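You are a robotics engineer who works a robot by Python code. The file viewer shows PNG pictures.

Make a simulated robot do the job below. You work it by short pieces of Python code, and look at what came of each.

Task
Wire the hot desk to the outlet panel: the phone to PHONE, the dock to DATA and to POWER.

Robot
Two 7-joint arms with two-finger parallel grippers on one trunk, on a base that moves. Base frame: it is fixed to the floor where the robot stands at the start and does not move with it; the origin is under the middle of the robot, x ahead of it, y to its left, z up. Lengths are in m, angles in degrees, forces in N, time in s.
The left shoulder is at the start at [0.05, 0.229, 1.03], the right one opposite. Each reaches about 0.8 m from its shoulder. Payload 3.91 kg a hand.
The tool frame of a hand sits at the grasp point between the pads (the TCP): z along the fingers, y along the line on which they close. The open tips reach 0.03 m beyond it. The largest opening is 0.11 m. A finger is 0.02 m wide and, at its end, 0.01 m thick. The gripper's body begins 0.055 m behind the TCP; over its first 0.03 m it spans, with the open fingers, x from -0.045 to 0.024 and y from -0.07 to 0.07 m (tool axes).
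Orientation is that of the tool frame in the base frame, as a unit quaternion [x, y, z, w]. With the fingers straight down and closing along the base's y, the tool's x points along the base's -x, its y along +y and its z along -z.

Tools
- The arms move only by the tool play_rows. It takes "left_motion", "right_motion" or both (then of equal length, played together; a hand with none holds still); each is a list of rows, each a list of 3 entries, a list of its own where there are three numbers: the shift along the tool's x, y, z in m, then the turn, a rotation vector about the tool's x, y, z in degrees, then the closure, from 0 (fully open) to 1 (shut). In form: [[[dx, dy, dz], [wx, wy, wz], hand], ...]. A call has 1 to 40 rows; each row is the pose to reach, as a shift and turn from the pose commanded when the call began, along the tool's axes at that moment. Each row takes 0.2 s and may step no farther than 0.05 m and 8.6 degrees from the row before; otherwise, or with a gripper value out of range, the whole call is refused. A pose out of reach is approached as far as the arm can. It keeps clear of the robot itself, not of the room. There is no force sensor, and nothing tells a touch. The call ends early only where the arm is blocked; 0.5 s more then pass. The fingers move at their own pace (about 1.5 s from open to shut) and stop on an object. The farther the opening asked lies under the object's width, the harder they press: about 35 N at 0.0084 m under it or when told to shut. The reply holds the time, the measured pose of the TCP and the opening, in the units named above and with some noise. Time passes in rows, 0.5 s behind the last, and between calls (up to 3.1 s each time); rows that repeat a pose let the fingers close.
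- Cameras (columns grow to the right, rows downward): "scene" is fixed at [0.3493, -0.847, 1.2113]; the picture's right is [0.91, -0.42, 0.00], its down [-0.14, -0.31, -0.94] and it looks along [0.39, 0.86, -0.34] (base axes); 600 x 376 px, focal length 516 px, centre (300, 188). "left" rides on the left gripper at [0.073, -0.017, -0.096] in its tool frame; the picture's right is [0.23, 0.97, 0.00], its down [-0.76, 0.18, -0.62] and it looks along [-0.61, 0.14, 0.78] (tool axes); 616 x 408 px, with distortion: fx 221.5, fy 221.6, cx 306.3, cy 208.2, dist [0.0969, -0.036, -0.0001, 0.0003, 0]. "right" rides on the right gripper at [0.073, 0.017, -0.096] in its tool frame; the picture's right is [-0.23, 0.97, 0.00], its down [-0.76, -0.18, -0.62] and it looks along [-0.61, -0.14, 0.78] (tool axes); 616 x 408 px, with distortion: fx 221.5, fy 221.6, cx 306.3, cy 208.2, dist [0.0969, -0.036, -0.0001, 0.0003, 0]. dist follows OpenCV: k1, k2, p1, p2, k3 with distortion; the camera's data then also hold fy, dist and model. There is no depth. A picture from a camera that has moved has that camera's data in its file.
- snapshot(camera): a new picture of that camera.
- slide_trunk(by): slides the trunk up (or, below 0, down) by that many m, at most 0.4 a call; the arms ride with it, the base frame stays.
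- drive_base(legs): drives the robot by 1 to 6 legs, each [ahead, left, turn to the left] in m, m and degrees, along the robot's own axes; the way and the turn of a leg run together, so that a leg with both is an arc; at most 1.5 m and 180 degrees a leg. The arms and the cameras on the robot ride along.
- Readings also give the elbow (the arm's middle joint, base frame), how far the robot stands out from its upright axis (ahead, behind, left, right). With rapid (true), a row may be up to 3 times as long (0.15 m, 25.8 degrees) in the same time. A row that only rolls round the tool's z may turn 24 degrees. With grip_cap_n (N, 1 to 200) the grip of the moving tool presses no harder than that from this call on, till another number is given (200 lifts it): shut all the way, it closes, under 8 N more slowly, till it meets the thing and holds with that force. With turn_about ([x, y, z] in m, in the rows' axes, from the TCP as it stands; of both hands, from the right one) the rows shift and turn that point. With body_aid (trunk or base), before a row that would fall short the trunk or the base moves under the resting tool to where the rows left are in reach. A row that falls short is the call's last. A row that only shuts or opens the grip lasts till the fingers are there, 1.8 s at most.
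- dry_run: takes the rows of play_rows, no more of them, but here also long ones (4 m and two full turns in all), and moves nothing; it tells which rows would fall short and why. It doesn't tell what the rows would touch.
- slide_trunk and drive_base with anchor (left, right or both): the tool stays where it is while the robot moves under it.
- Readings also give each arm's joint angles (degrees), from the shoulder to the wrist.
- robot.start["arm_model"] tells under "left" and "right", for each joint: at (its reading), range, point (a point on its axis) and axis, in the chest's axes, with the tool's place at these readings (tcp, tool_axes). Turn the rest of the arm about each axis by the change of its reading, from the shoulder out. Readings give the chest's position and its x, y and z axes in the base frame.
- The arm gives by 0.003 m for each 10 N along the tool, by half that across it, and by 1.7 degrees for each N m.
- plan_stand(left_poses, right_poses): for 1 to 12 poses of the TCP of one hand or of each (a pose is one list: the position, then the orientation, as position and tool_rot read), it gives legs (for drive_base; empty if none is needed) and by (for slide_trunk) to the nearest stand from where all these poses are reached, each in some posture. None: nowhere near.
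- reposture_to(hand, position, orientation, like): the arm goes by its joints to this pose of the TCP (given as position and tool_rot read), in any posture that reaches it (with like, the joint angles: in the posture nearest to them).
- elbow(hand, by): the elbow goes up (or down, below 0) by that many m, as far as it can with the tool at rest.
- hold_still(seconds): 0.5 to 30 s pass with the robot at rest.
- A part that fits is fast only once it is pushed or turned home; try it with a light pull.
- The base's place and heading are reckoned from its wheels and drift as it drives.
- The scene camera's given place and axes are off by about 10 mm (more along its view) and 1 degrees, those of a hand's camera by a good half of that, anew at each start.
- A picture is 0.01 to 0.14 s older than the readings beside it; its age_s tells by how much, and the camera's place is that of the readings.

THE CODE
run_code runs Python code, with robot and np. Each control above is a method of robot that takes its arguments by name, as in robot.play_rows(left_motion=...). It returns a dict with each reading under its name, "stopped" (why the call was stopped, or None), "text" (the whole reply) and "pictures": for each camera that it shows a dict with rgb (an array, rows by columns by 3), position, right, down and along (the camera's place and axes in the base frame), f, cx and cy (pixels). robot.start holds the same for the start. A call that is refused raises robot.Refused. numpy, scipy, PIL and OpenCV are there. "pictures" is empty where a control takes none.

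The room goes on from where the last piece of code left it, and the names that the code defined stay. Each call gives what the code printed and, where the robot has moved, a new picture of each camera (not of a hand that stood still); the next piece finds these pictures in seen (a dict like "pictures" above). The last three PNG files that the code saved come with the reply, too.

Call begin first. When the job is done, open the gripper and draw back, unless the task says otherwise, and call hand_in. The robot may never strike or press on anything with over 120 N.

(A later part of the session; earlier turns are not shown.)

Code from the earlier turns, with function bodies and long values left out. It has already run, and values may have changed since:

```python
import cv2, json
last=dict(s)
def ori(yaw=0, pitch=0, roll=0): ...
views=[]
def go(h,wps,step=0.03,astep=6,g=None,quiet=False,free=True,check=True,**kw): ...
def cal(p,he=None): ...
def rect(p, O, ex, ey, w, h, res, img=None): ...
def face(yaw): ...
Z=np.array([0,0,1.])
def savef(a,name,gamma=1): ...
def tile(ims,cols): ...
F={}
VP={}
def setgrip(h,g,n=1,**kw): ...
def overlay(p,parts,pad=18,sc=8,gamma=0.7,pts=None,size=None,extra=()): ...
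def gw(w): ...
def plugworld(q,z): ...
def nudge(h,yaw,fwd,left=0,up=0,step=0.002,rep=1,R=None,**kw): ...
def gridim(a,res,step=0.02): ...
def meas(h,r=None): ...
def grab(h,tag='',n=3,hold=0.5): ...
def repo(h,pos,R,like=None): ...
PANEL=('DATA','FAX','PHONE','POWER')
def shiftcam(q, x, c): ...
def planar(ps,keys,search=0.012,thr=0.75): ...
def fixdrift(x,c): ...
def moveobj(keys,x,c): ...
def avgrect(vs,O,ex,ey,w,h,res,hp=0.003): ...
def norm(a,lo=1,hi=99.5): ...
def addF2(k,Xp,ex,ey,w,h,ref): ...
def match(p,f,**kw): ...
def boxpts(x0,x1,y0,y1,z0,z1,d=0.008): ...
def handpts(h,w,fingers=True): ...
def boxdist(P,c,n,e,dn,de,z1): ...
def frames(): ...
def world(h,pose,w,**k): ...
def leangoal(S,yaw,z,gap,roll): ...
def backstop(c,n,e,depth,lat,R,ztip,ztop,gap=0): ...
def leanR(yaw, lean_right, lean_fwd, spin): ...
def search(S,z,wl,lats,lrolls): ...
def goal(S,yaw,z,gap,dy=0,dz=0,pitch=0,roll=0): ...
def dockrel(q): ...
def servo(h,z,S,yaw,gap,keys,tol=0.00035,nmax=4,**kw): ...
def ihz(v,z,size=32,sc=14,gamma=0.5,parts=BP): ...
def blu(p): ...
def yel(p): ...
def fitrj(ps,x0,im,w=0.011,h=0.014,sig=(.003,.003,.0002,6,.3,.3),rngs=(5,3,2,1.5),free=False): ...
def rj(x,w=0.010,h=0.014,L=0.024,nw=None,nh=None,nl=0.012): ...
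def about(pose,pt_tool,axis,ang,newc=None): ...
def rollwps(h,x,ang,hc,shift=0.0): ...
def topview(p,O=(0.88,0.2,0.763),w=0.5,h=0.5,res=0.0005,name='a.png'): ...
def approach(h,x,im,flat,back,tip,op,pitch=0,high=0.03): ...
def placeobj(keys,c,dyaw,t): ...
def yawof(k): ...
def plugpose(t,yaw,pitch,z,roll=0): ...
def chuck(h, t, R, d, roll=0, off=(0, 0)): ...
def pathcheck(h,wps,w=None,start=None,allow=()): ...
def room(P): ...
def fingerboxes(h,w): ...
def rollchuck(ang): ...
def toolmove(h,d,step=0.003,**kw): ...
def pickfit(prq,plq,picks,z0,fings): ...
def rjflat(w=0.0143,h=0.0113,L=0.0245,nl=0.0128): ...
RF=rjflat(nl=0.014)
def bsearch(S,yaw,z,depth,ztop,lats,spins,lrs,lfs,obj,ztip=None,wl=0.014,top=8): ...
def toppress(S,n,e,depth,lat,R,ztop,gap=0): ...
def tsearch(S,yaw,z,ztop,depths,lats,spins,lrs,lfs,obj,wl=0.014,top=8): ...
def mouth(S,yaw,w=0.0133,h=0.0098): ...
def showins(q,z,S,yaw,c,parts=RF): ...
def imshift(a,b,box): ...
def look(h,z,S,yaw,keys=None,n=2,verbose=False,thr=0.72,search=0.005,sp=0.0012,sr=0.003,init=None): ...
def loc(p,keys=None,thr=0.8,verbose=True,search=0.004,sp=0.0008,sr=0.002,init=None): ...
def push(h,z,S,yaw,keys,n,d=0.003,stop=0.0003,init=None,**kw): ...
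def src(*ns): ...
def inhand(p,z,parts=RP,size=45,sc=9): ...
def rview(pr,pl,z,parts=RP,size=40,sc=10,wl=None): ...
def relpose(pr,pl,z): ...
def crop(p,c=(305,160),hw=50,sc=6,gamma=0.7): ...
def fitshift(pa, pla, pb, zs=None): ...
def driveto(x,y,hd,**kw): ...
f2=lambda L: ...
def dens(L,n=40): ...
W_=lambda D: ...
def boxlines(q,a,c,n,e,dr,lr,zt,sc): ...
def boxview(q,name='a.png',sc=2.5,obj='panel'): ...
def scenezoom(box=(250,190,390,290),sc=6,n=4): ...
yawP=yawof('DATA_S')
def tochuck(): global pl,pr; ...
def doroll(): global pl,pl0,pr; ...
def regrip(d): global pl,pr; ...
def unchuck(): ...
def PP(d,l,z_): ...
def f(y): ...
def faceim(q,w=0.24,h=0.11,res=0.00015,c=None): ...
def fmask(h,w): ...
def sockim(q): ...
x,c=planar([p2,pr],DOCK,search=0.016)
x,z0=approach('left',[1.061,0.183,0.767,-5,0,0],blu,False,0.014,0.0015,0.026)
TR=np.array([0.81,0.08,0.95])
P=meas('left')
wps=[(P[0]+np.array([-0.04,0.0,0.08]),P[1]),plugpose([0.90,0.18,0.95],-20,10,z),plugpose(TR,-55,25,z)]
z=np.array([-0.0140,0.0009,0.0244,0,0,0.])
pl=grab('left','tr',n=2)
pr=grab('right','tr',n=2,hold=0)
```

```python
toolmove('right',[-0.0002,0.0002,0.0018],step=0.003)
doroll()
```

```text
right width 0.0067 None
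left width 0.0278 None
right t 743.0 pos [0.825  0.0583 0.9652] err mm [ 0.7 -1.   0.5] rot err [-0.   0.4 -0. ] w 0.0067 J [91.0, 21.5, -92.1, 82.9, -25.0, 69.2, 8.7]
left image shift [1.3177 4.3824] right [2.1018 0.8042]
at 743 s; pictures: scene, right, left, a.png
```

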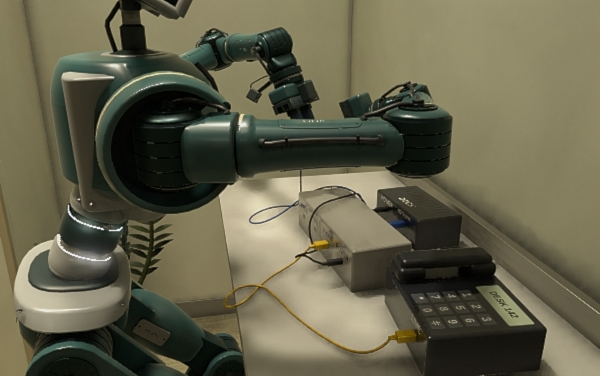

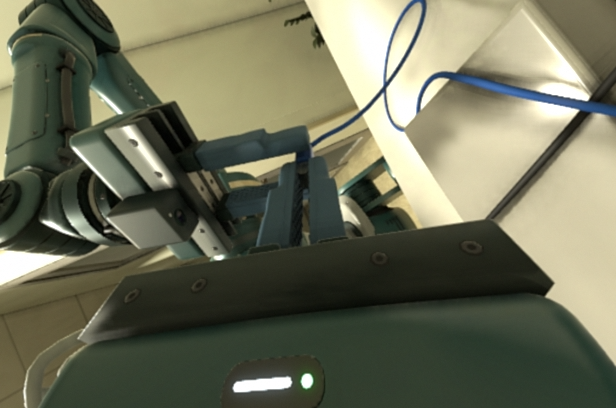

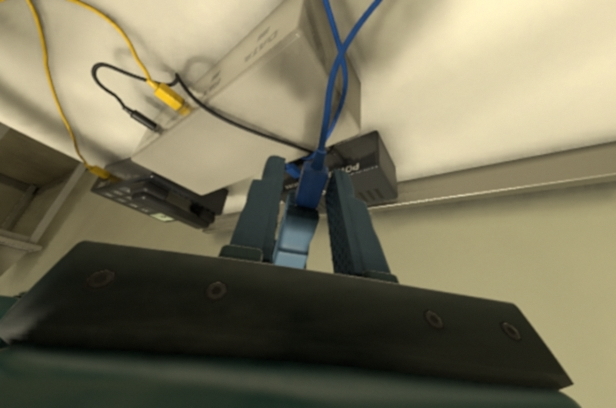

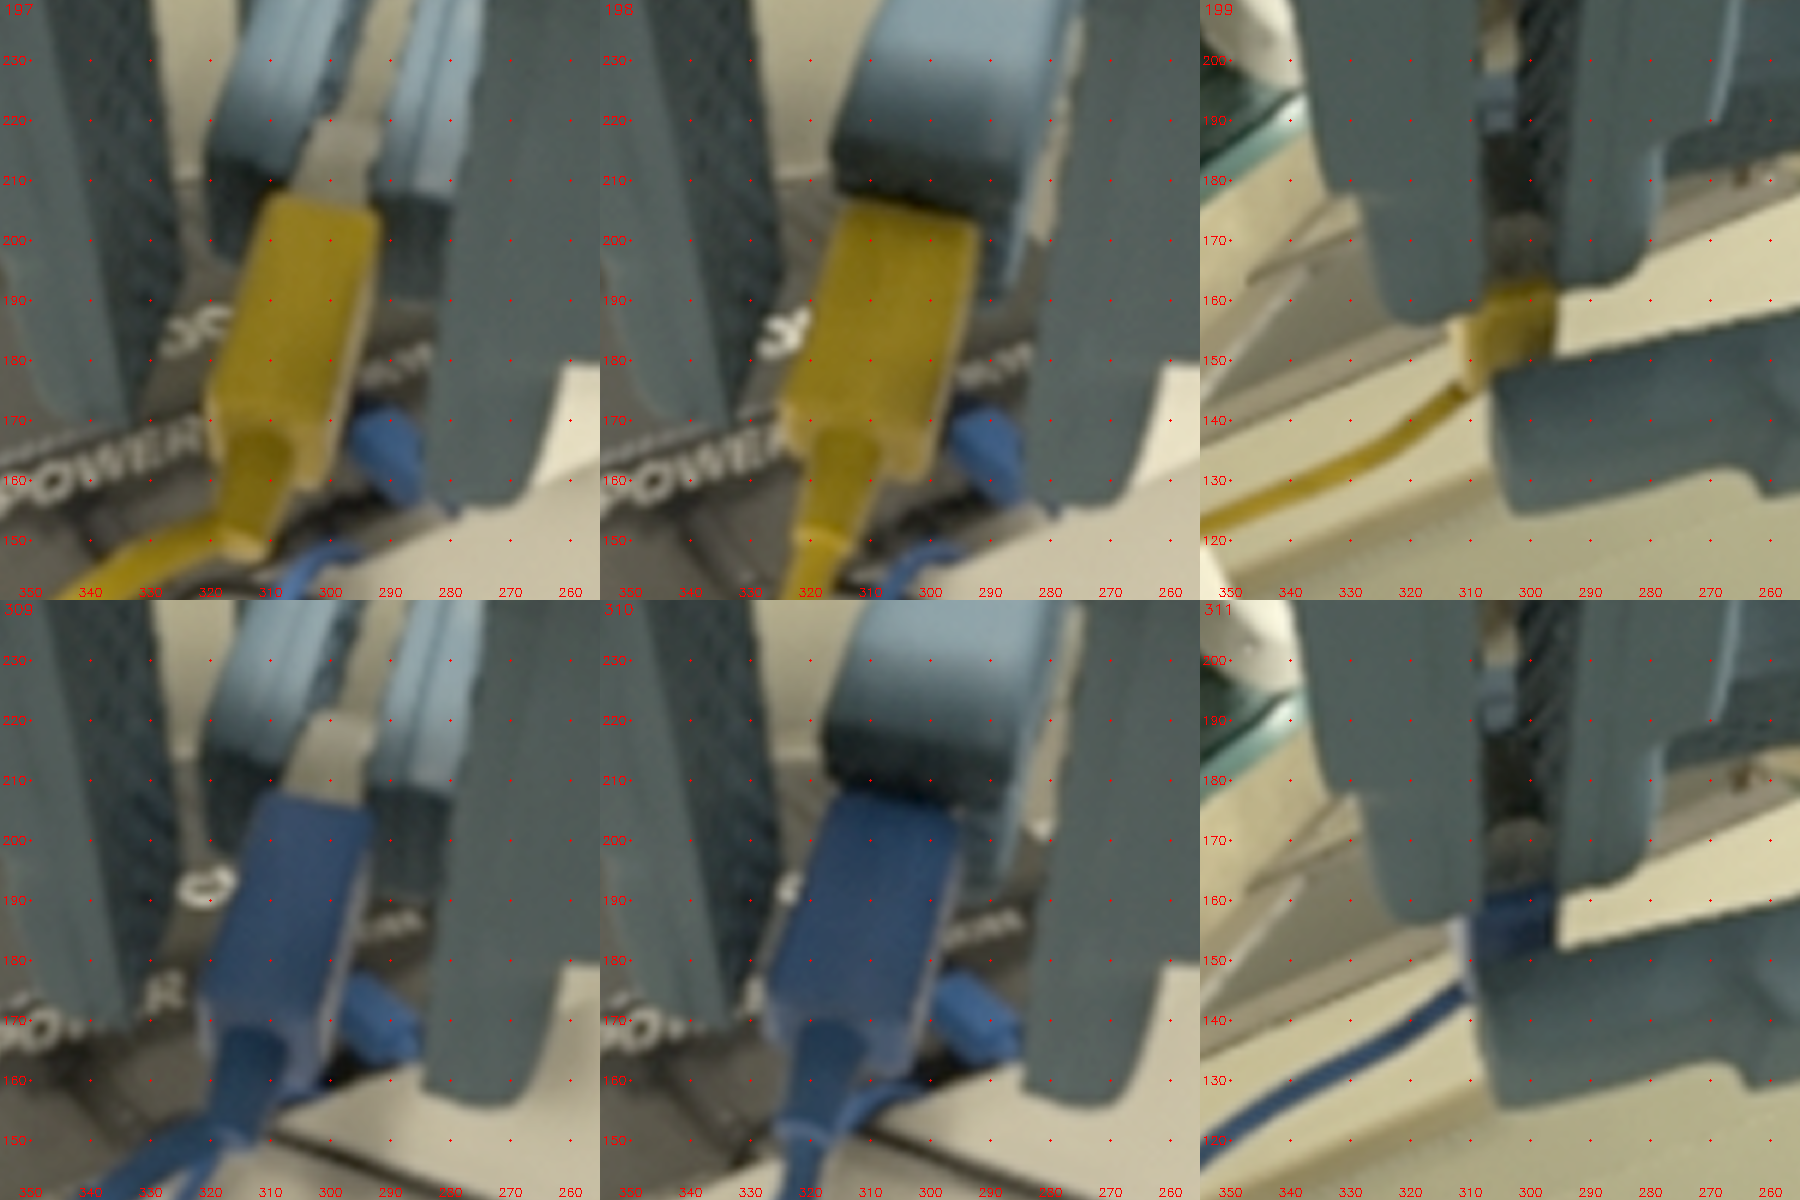

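```python
zf=np.array([-0.0141,0.0009,0.0238,0,0,0.])
regrip([0.0,0.0031,0.0003])
```

```text
left width 0.0138 None
right width 0.0301 None
at 748 s; pictures: scene, right, left, a.png
```

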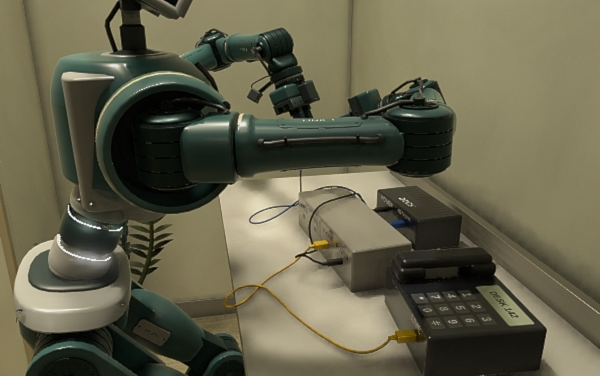

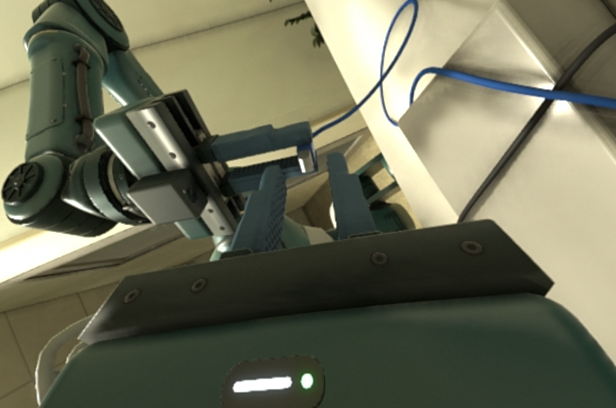

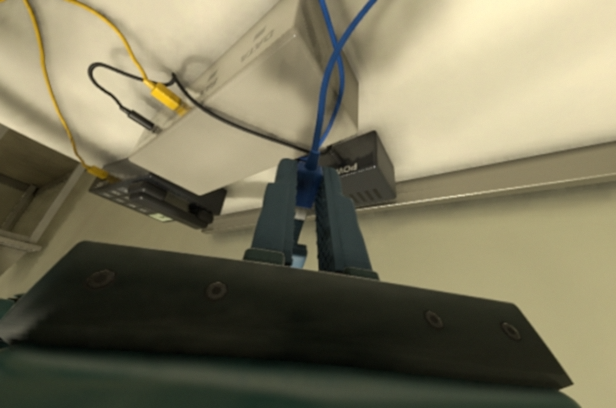

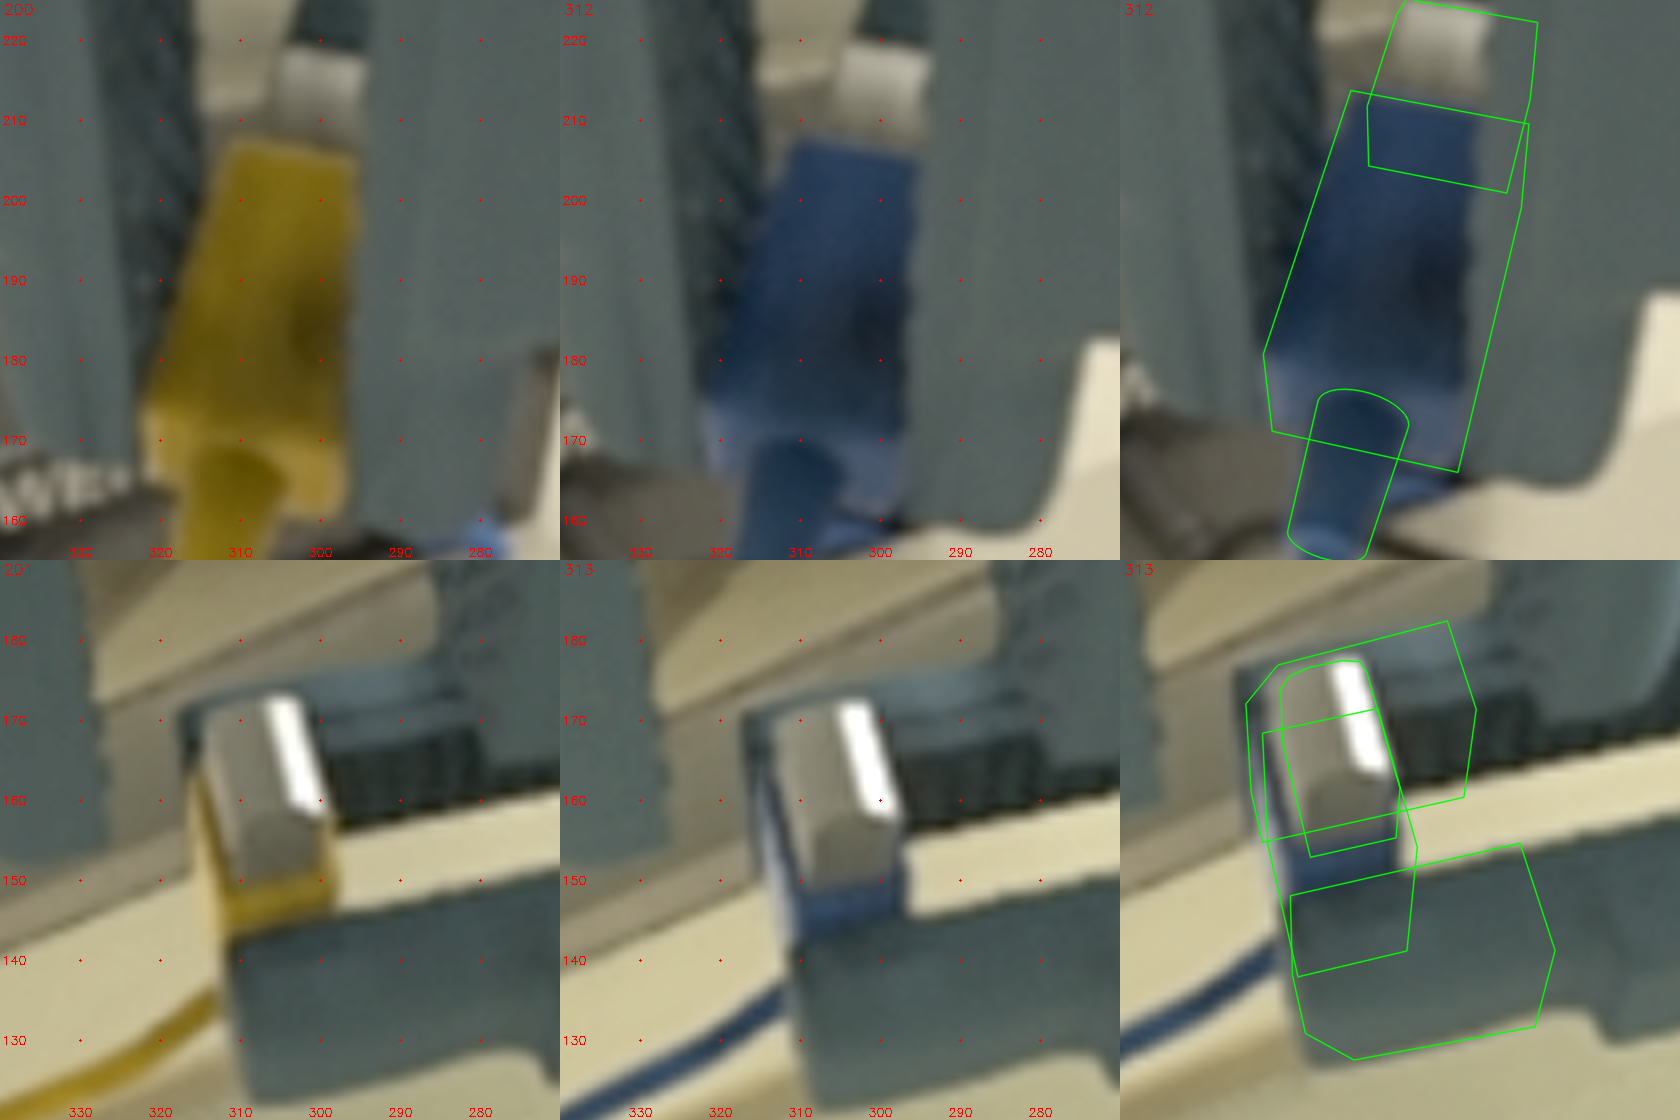

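```python
zf=np.array([-0.0142,0.0009,0.0233,0,0,0.])
unchuck()
wps=[plugpose([0.80,0.09,0.93],yawP,0,zf)];pathcheck('left',wps);go('left',wps,step=0.02,astep=6)
r=driveto(0.345,0.055,-5)
s1=scenezoom((200,120,420,320),4)
wps=[plugpose([0.705,0.115,0.875],yawP-8,0,zf)];pathcheck('left',wps);go('left',wps,step=0.02)
p1=grab('left','pan',n=2)
wps=[plugpose([0.705,0.06,0.85],yawP,0,zf)];pathcheck('left',wps);go('left',wps,step=0.02)
p2=grab('left','pan',n=2)
x,c=planar([p1,p2],PANEL,search=0.016)
savef(tile([cv2.resize(p['rgb'][::-1,::-1],None,fx=1.6,fy=1.6,interpolation=cv2.INTER_CUBIC) for p in (p1,p2)],2),'a.png')
savef(tile([s1,scenezoom((200,120,420,320),4)],2),'b.png')
```

```text
{'hand': 0.03}
right t 749.4 pos [ 0.8264 -0.1058  1.0123] err mm [-0.2  0.   2.2] rot err [ 0.  -0.1 -0.1] w 0.0301 J [97.2, 42.9, -91.1, 86.5, -20.3, 87.6, 5.8]
right width 0.0 None
right t 753.2 pos [ 0.8502 -0.2194  0.9881] err mm [ 0.2  0.6 -1.9] rot err [ 0.2 -0.   0. ] w 0.0 J [124.3, 48.3, -109.7, 102.0, -63.9, 88.0, 53.3]
left t 755.3 pos [0.7854 0.0914 0.9526] err mm [-0.4  0.5 -0.7] rot err [ 0.1 -0.4  0.3] w 0.0138 J [111.6, 34.4, -92.7, 117.7, -70.2, 90.3, -100.1]
leg [-0.085  0.023 -0.8  ]
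None [0.3455, 0.0503, -4.7]
left t 756.6 pos [0.7022 0.1147 0.9529] err mm [0. 0. 0.] rot err [0. 0. 0.] w 0.0138 J [111.5, 34.2, -92.7, 117.4, -70.0, 90.5, -100.3]
right t 756.6 pos [ 0.7615 -0.1967  0.9867] err mm [0. 0. 0.] rot err [0. 0. 0.] w 0.0 J [124.4, 48.3, -109.6, 101.8, -63.7, 88.1, 53.2]
left t 757.6 pos [0.6911 0.1174 0.8973] err mm [ 0.  -0.5 -1. ] rot err [ 0.   0.1 -0.1] w 0.0138 J [105.2, 35.3, -95.9, 122.7, -77.8, 85.8, -104.2]
left t 759.4 pos [0.6906 0.0614 0.8728] err mm [-0.2  0.5 -0.5] rot err [ 0.2 -0.2  0. ] w 0.0138 J [102.5, 23.7, -98.2, 116.4, -81.2, 82.4, -91.0]
n 9 camera shift mm [1.6  0.41 0.12] yaw -0.11 med px 0.056
at 760 s; pictures: scene, right, left, a.png, b.png
```

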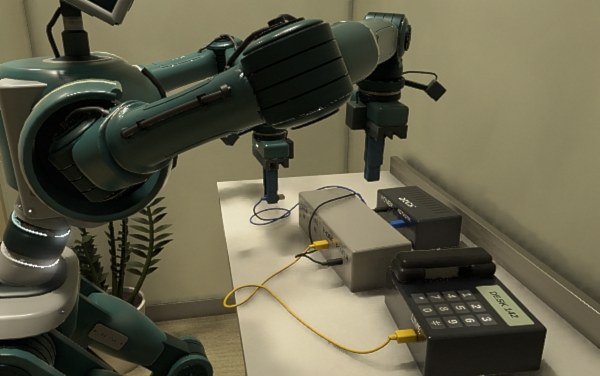

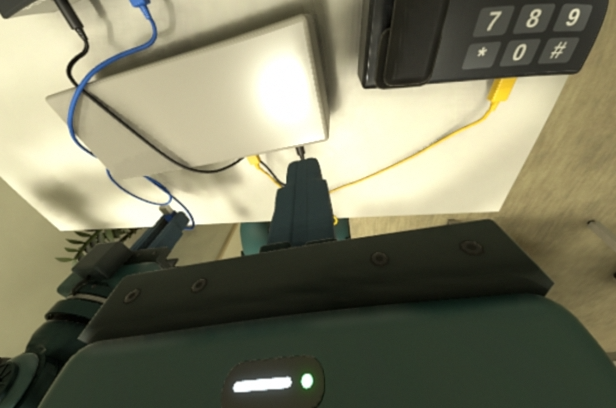

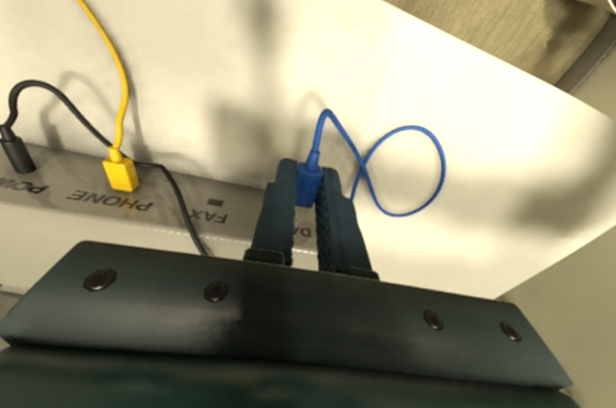

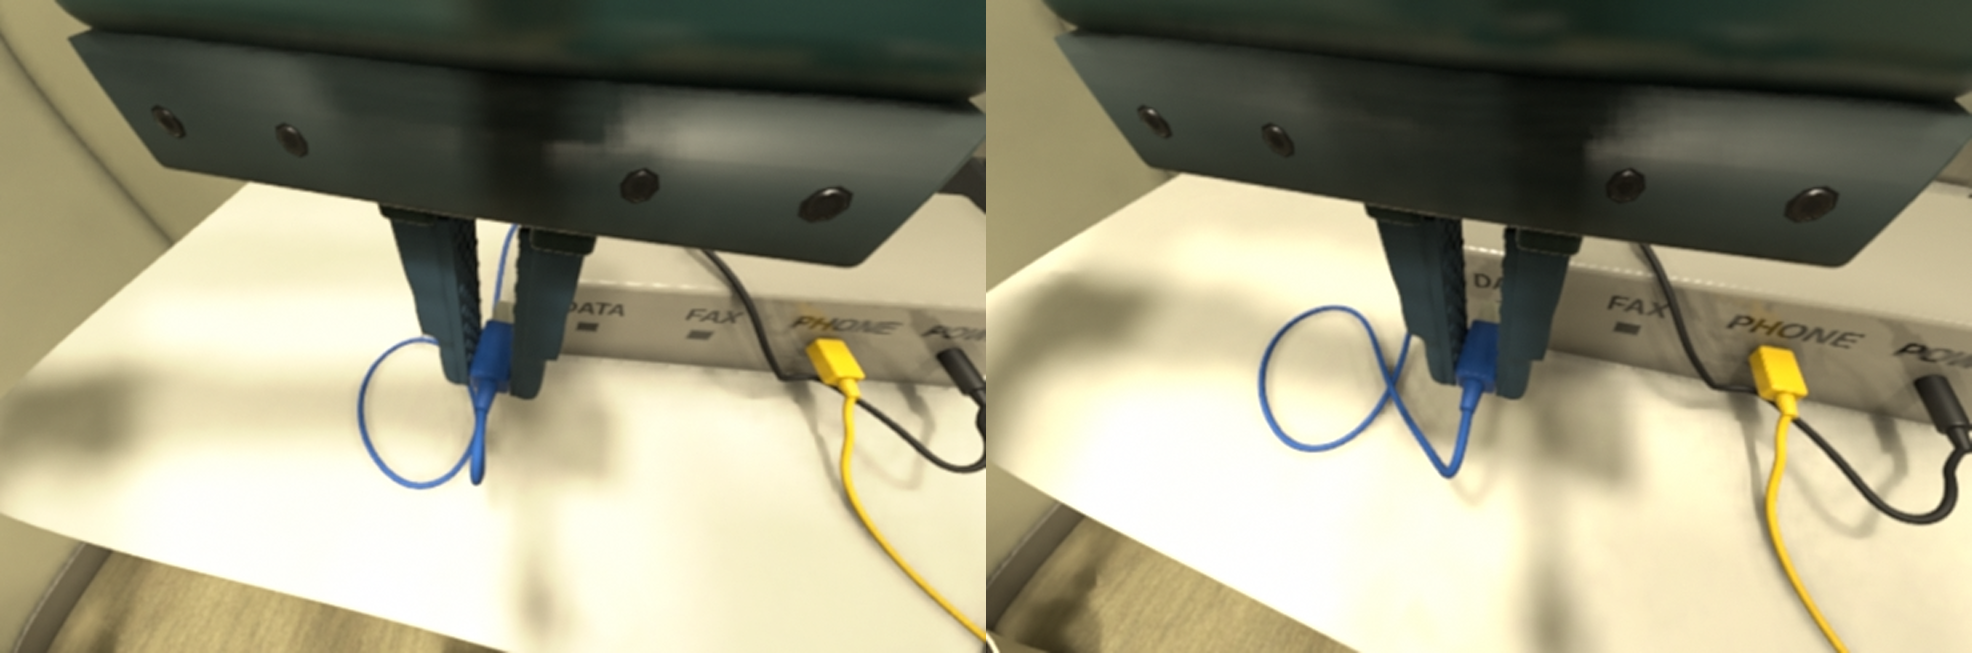

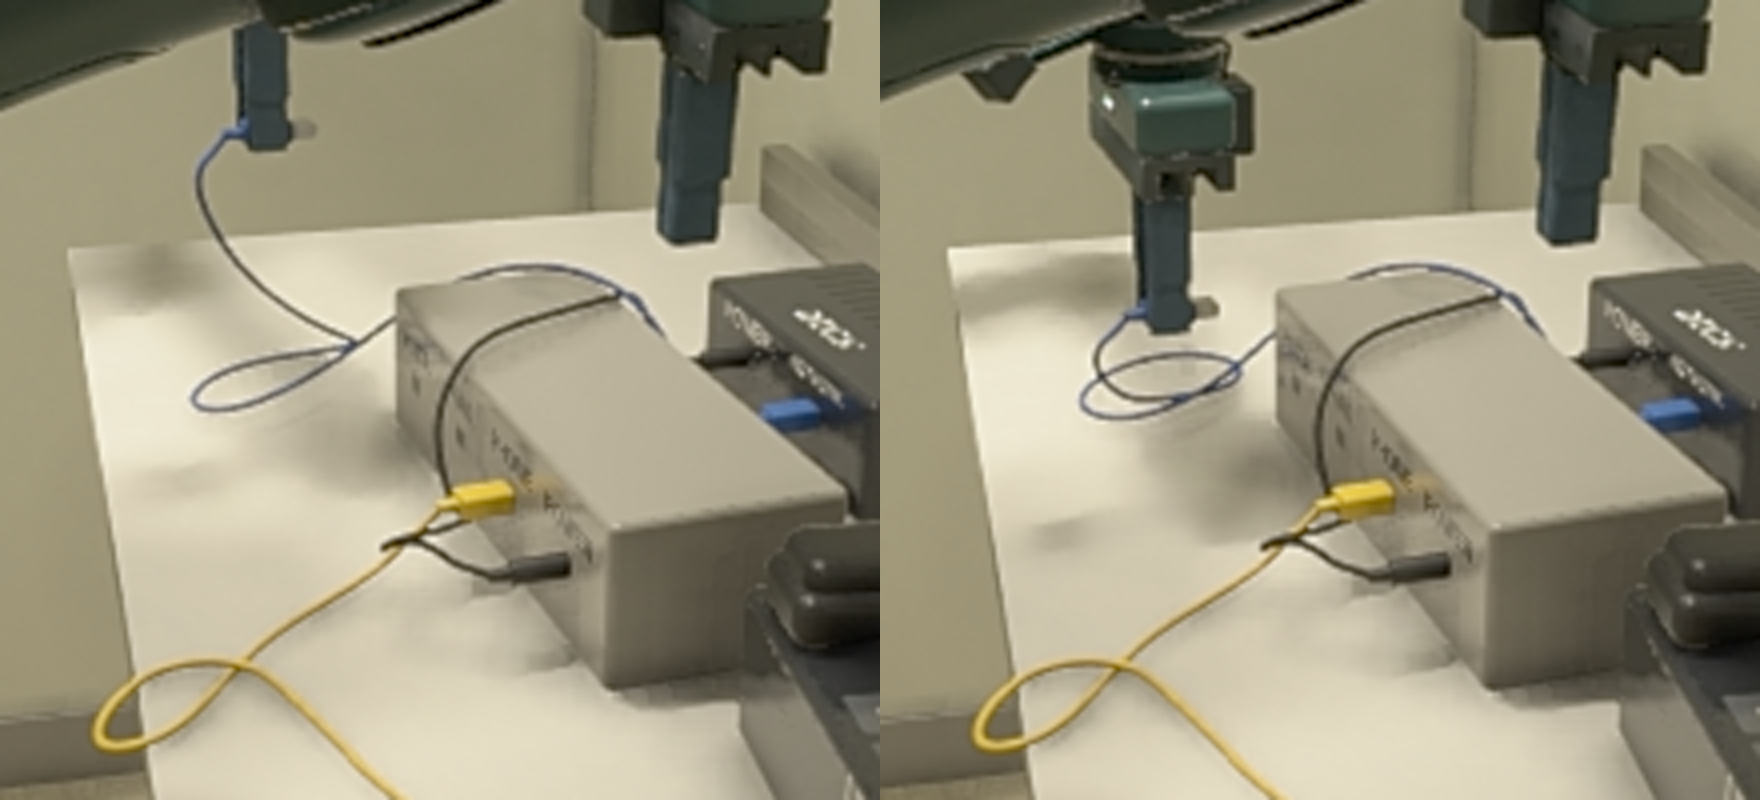

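```python
fixdrift(x,c)
S=F['DATA_S']['X'];n,e=face(yawP);RB=ori(yawP+180,0,0)
B=backstop(S,n,e,0.11,-0.015,RB,0.815,0.838,gap=0.004)
wps=[(np.array([0.86,-0.08,0.97]),RB),(B[0]+Z*0.07,RB)];pathcheck('right',wps);go('right',wps,step=0.03)
pr=grab('right','brace',n=2);q=cal(pr)
boxview(q)
ims=[gridim(norm(rect(q_,np.r_[(S+n*0.11)[:2],0.84],e,n,0.16,0.16,0.0002)[0].clip(0),1,99) if False else rect(q_,np.r_[(S+n*0.11)[:2],0.84],e,n,0.16,0.16,0.0002)[0].clip(0,255),0.0002,0.01) for q_ in (q,cal(views[187]))]
savef(tile(ims,2),'b.png',0.8)
```

```text
right t 762.5 pos [0.8886 0.0556 0.9148] err mm [-0.4  0.6 -0.2] rot err [-0.2  0.  -0.1] w 0.0 J [105.5, -6.5, -107.6, 48.7, -65.9, 86.5, 54.2]
at 763 s; pictures: scene, right, a.png, b.png
```

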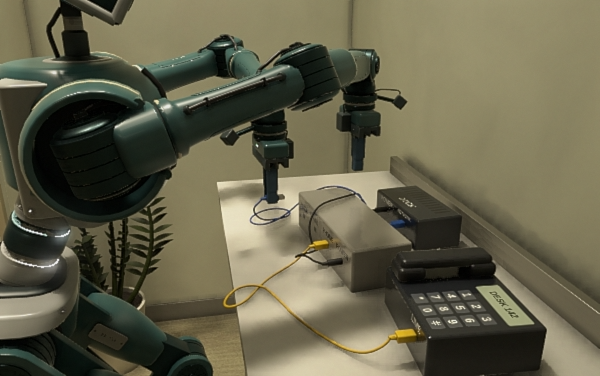

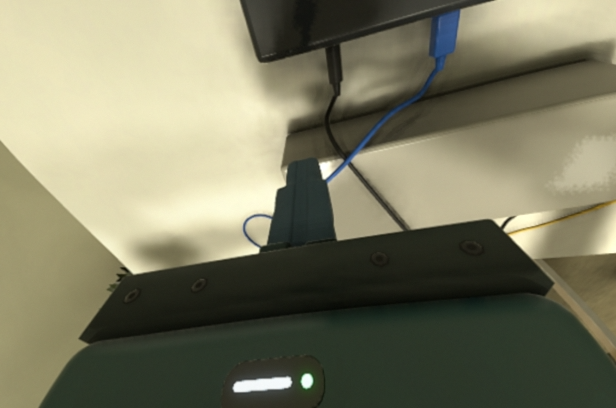

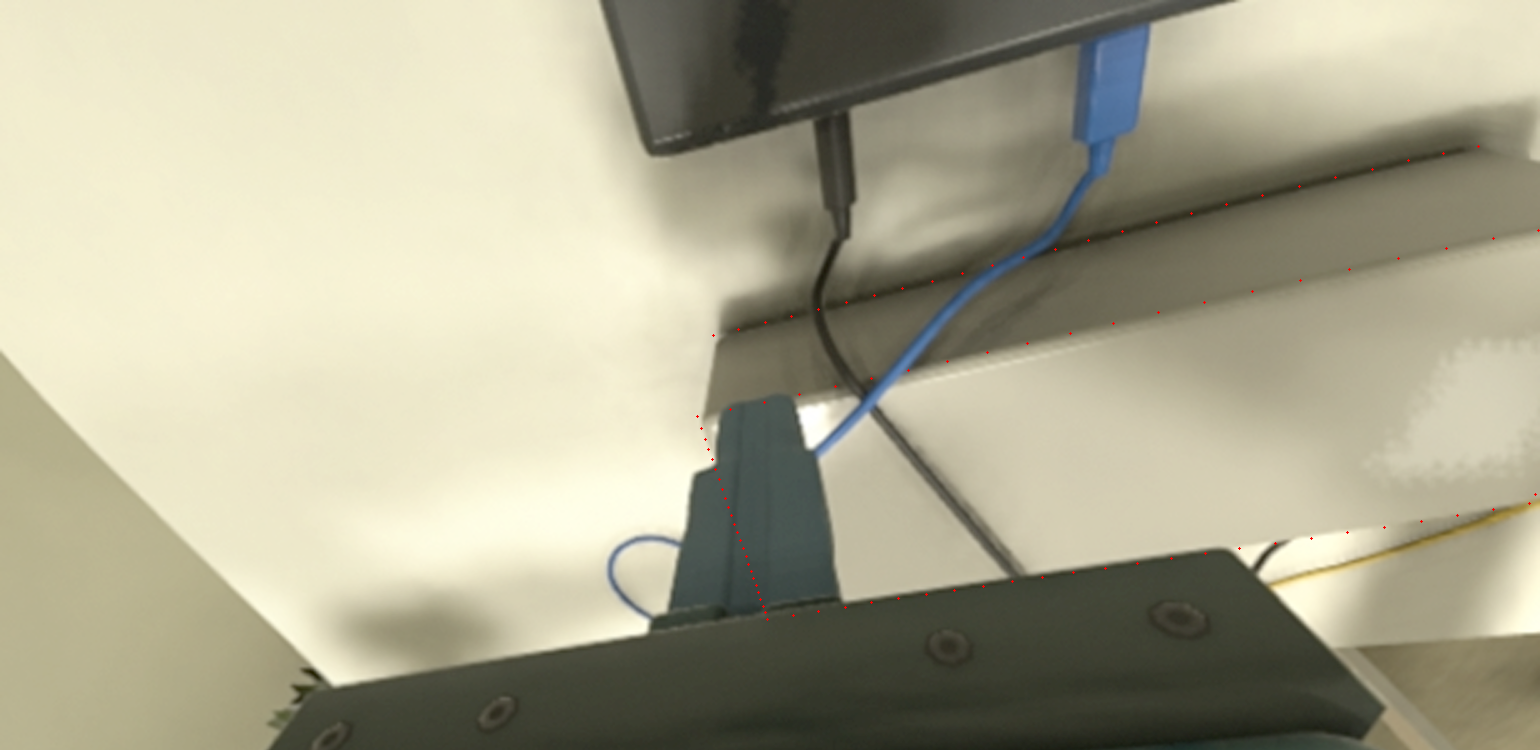

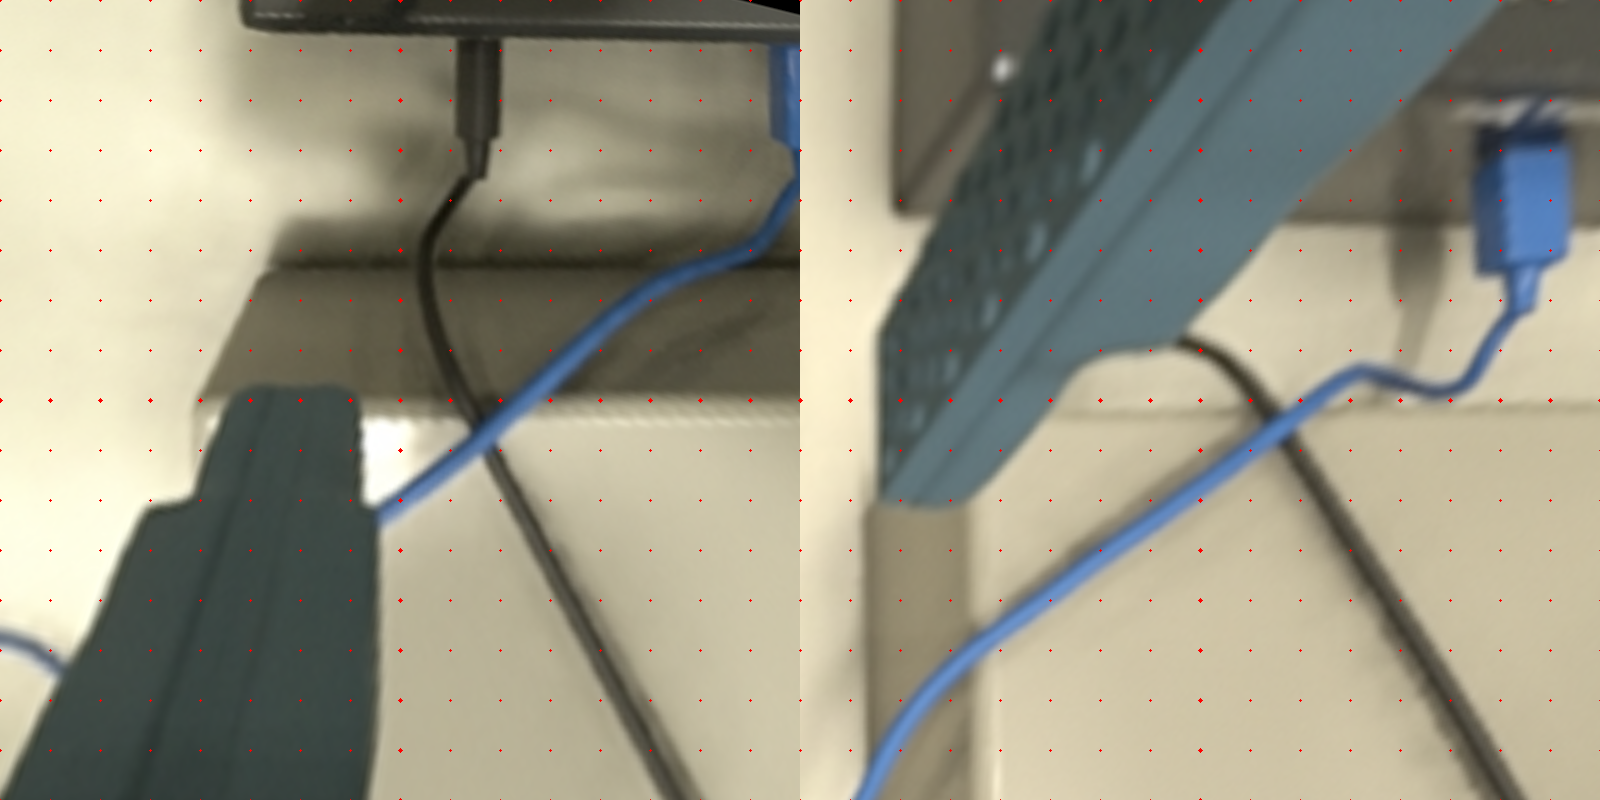

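```python
B=backstop(S,n,e,0.11,-0.013,RB,0.815,0.838,gap=0.004)
wps=[B];pathcheck('right',wps);go('right',wps,step=0.012)
pr=grab('right','brace',n=2);print((meas('right')[0]-S)@n,last['right_elbow'],last['left_elbow'])
savef(tile([crop(views[207],(305,170),70,4),crop(views[218],(305,170),70,4),crop(pr,(305,170),70,4)],3),'b.png')
wps=[goal(S,yawP,zf,0.035,dz=0.015),goal(S,yawP,zf,0.021)];pathcheck('left',wps);go('left',wps,step=0.012)
q,e_,ok=look('left',zf,S,yawP,PANEL,verbose=True)
t,R=plugworld(q,zf);savef(overlay(q,[t+R.apply(P) for P in RF],size=70,sc=6,gamma=0.5,extra=[mouth(S,yawP)]),'a.png')
```

```text
{'panel': 0.004}
right t 764.7 pos [0.8874 0.0519 0.8468] err mm [-1.4 -1.1  1.8] rot err [-0.2 -0.1 -0.1] w 0.0 J [99.6, -5.2, -110.5, 52.4, -69.3, 79.5, 56.2]
0.12273493294624636 [0.6804, -0.1589, 1.0865] [0.7084, 0.3603, 1.1009]
{'panel': 0.039}
{'panel': 0.025, 'desk': 0.033}
left t 766.8 pos [0.7297 0.0614 0.8241] err mm [0.6 1.5 1.1] rot err [-0.3  0.  -0.1] w 0.0138 J [96.6, 23.1, -102.2, 109.1, -87.3, 78.6, -97.2]
view 318 shift [ 0.79  0.2  -0.19] rot [ 0.   -0.01  0.04] rms 0.04 ['FAX', 'FAXt0', 'PHONEt0']
gap 20.2 left 1.3 up 0.2 mm | yaw -0.0 pitch -0.0 roll -0.3
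at 767 s; pictures: scene, right, left, b.png, a.png
```

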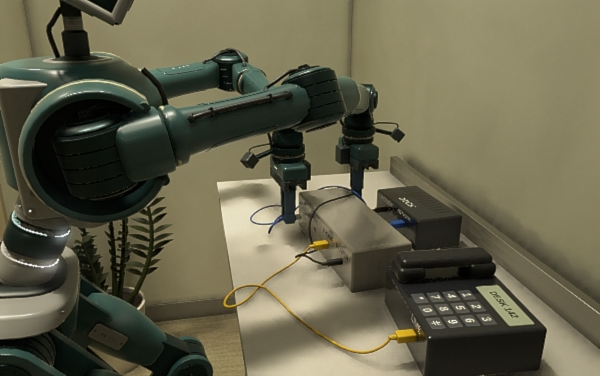

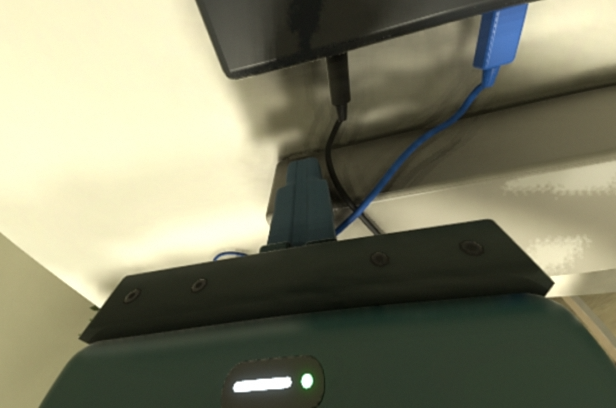

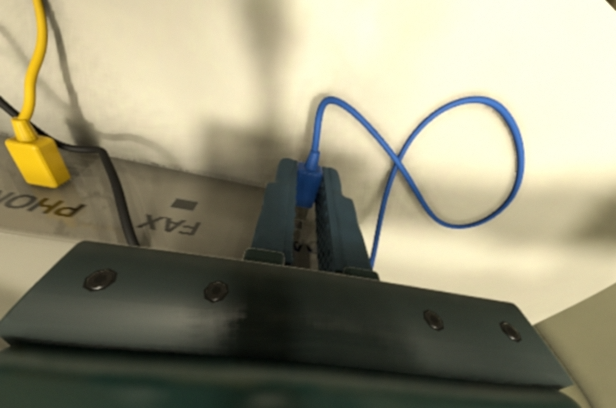

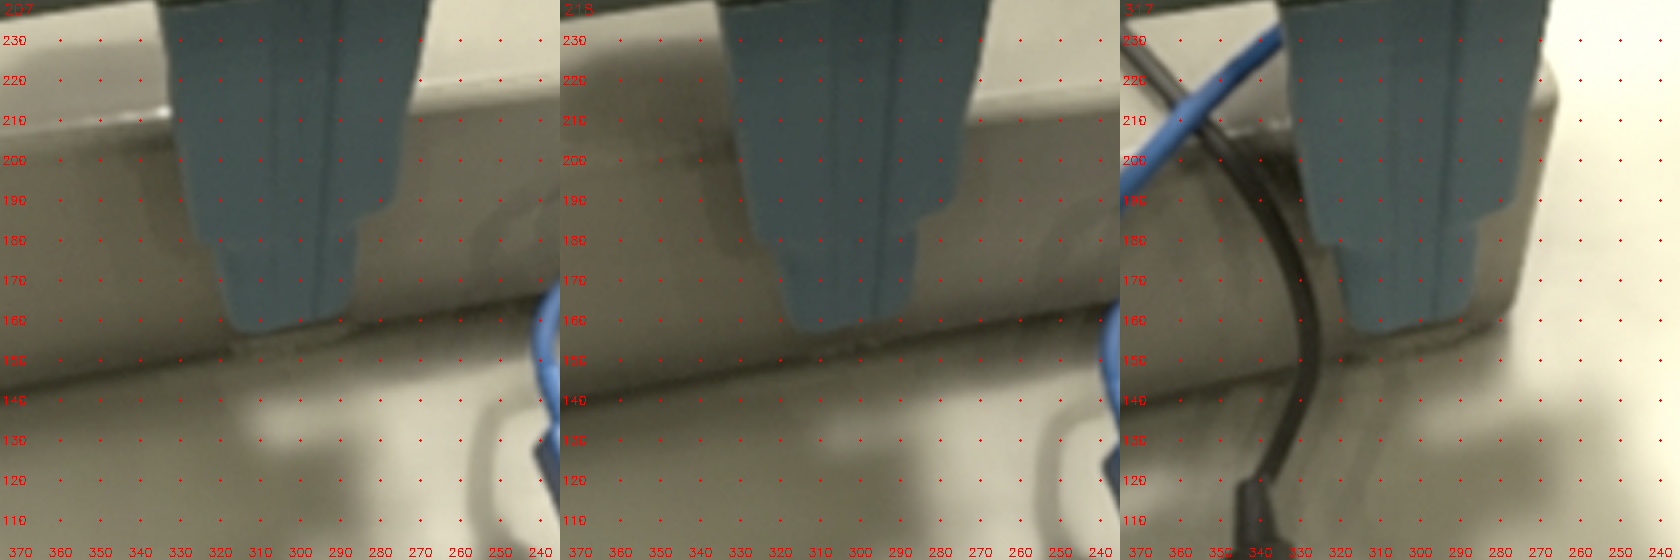

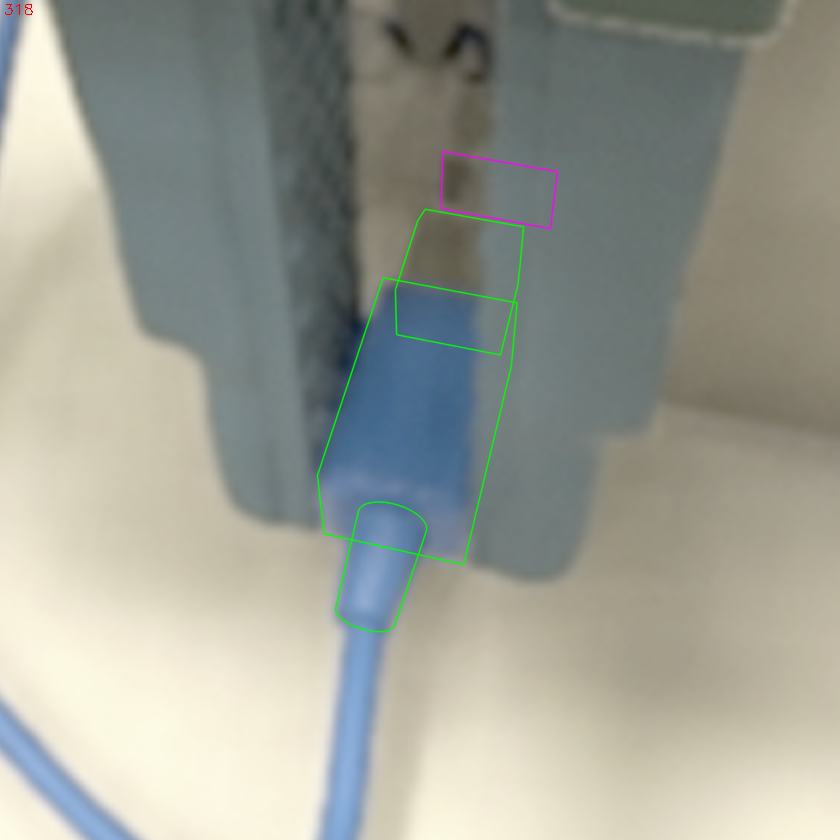

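```python
nudge('right',yawP,-0.0025)
q,e_=servo('left',zf,S,yawP,0.0155,PANEL)
q,e_=push('left',zf,S,yawP,PANEL,3,d=0.0025,init=VP[q['id']],sp=0.004,sr=0.005)
if e_[0]<0.011:
    q,e_=push('left',zf,S,yawP,PANEL,3,d=0.0025,init=VP[q['id']],sp=0.004,sr=0.005)
pr=grab('right','brace',n=2,hold=0)
t,R=plugworld(q,zf);savef(np.hstack([overlay(q,[t+R.apply(P) for P in RF],size=70,sc=4,gamma=0.5,extra=[mouth(S,yawP)]),crop(pr,(305,170),70,4)]),'a.png')
```

```text
right asked [-2.5  0.3  0. ] got [-0.7  0.3 -0.6] rot [0. 0. 0.] w 0.0
gap 20.2 left 1.3 up 0.3 mm | yaw -0.0 pitch -0.0 roll -0.3
gap 15.5 left -0.8 up -0.0 mm | yaw -0.1 pitch 0.0 roll -0.3
gap 15.2 left 0.2 up -0.1 mm | yaw -0.1 pitch -0.0 roll -0.3
pushed 2.5 gap 12.8 left -0.6 up -0.1 mm | yaw -0.1 pitch 0.0 roll -0.4
      shift [-0.2  0.9 -0.2] [ 0.02 -0.    0.  ]
pushed 5.0 gap 10.7 left -0.1 up -0.0 mm | yaw -0.1 pitch -0.1 roll -0.3
      shift [-0.  -0.2  0.3] [ 0.   -0.01 -0.02]
pushed 7.5 gap 9.9 left 0.3 up 0.3 mm | yaw -0.1 pitch -0.3 roll -0.3
      shift [ 1.   1.5 -0.7] [0.01 0.   0.09]
pushed 2.5 gap 7.1 left 0.3 up 0.4 mm | yaw -0.1 pitch -0.3 roll -0.2
      shift [ 0.6  0.7 -0.6] [0.01 0.   0.06]
pushed 5.0 gap 6.2 left 0.0 up -0.0 mm | yaw 0.1 pitch -0.3 roll -0.3
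      shift [-0.5  0.2 -0.8] [0.   0.01 0.3 ]
pushed 7.5 gap 4.3 left -0.5 up -0.6 mm | yaw -0.2 pitch -0.5 roll -0.1
      shift [-0.5  0.4  0. ] [ 0.    0.   -0.01]
at 778 s; pictures: scene, left, a.png
```

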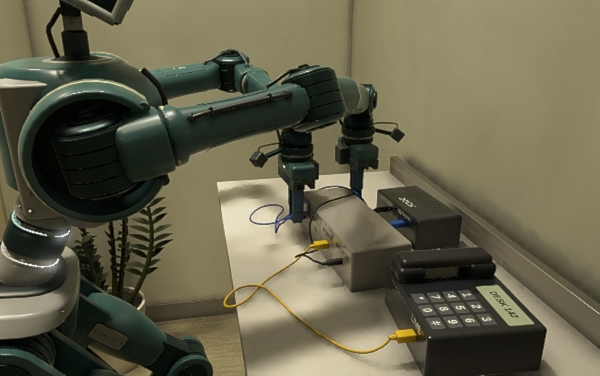

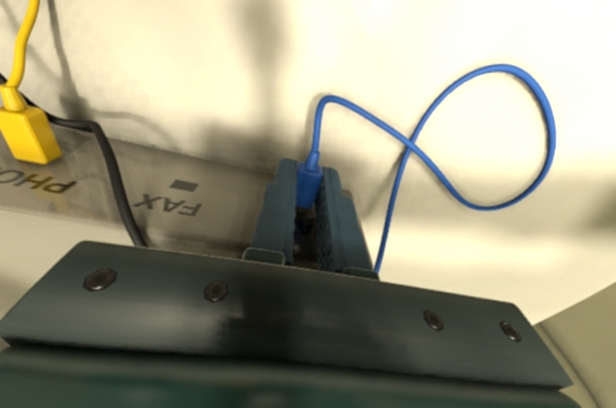

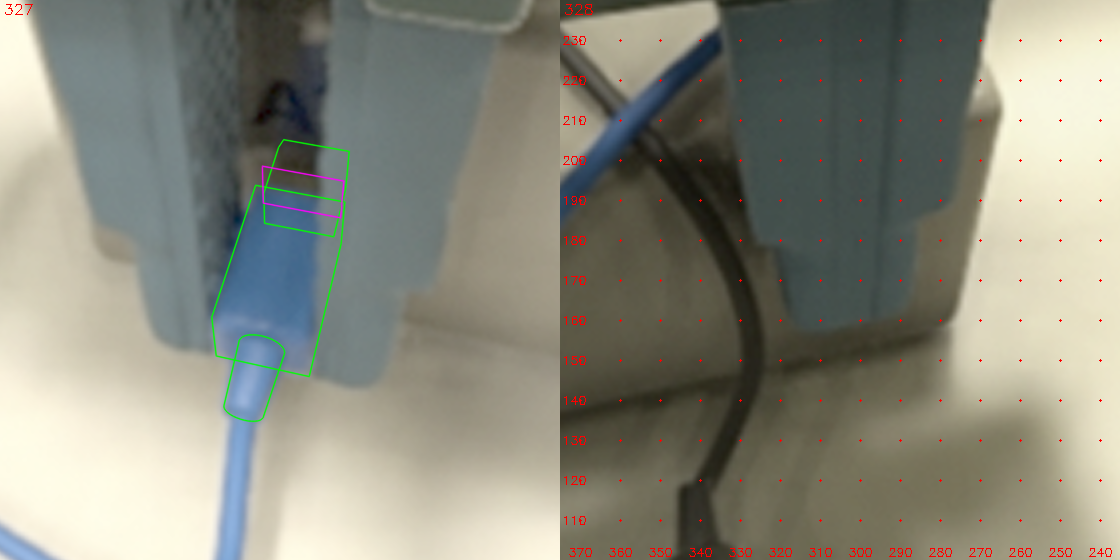

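```python
for i in range(5):
    g0=e_[0]
    q,e_=push('left',zf,S,yawP,PANEL,1,d=0.0025 if g0>0.0015 else 0.002,init=VP[q['id']],sp=0.003,sr=0.004,stop=-1)
    if e_[0]<0.0015 and g0-e_[0]<0.0005: break
pr=grab('right','brace',n=2,hold=0)
t,R=plugworld(q,zf);savef(np.hstack([overlay(q,[t+R.apply(P) for P in RF],size=70,sc=4,gamma=0.5,extra=[mouth(S,yawP)]),crop(pr,(305,170),70,4)]),'a.png')
```

```text
pushed 2.5 gap 4.1 left -0.1 up 0.3 mm | yaw -0.2 pitch -0.7 roll -0.1
      shift [-1.3 -0.2 -0.6] [-0.    0.    0.03]
pushed 2.5 gap 0.1 left -0.3 up -0.2 mm | yaw -0.2 pitch -0.5 roll -0.2
      shift [-1.8  0.9 -0.4] [-0.    0.    0.02]
pushed 2.0 gap -0.2 left -0.2 up 0.1 mm | yaw -0.2 pitch -0.6 roll -0.2
      shift [-1.5  0.6 -0.4] [-0.01  0.    0.03]
at 782 s; pictures: scene, left, a.png
```

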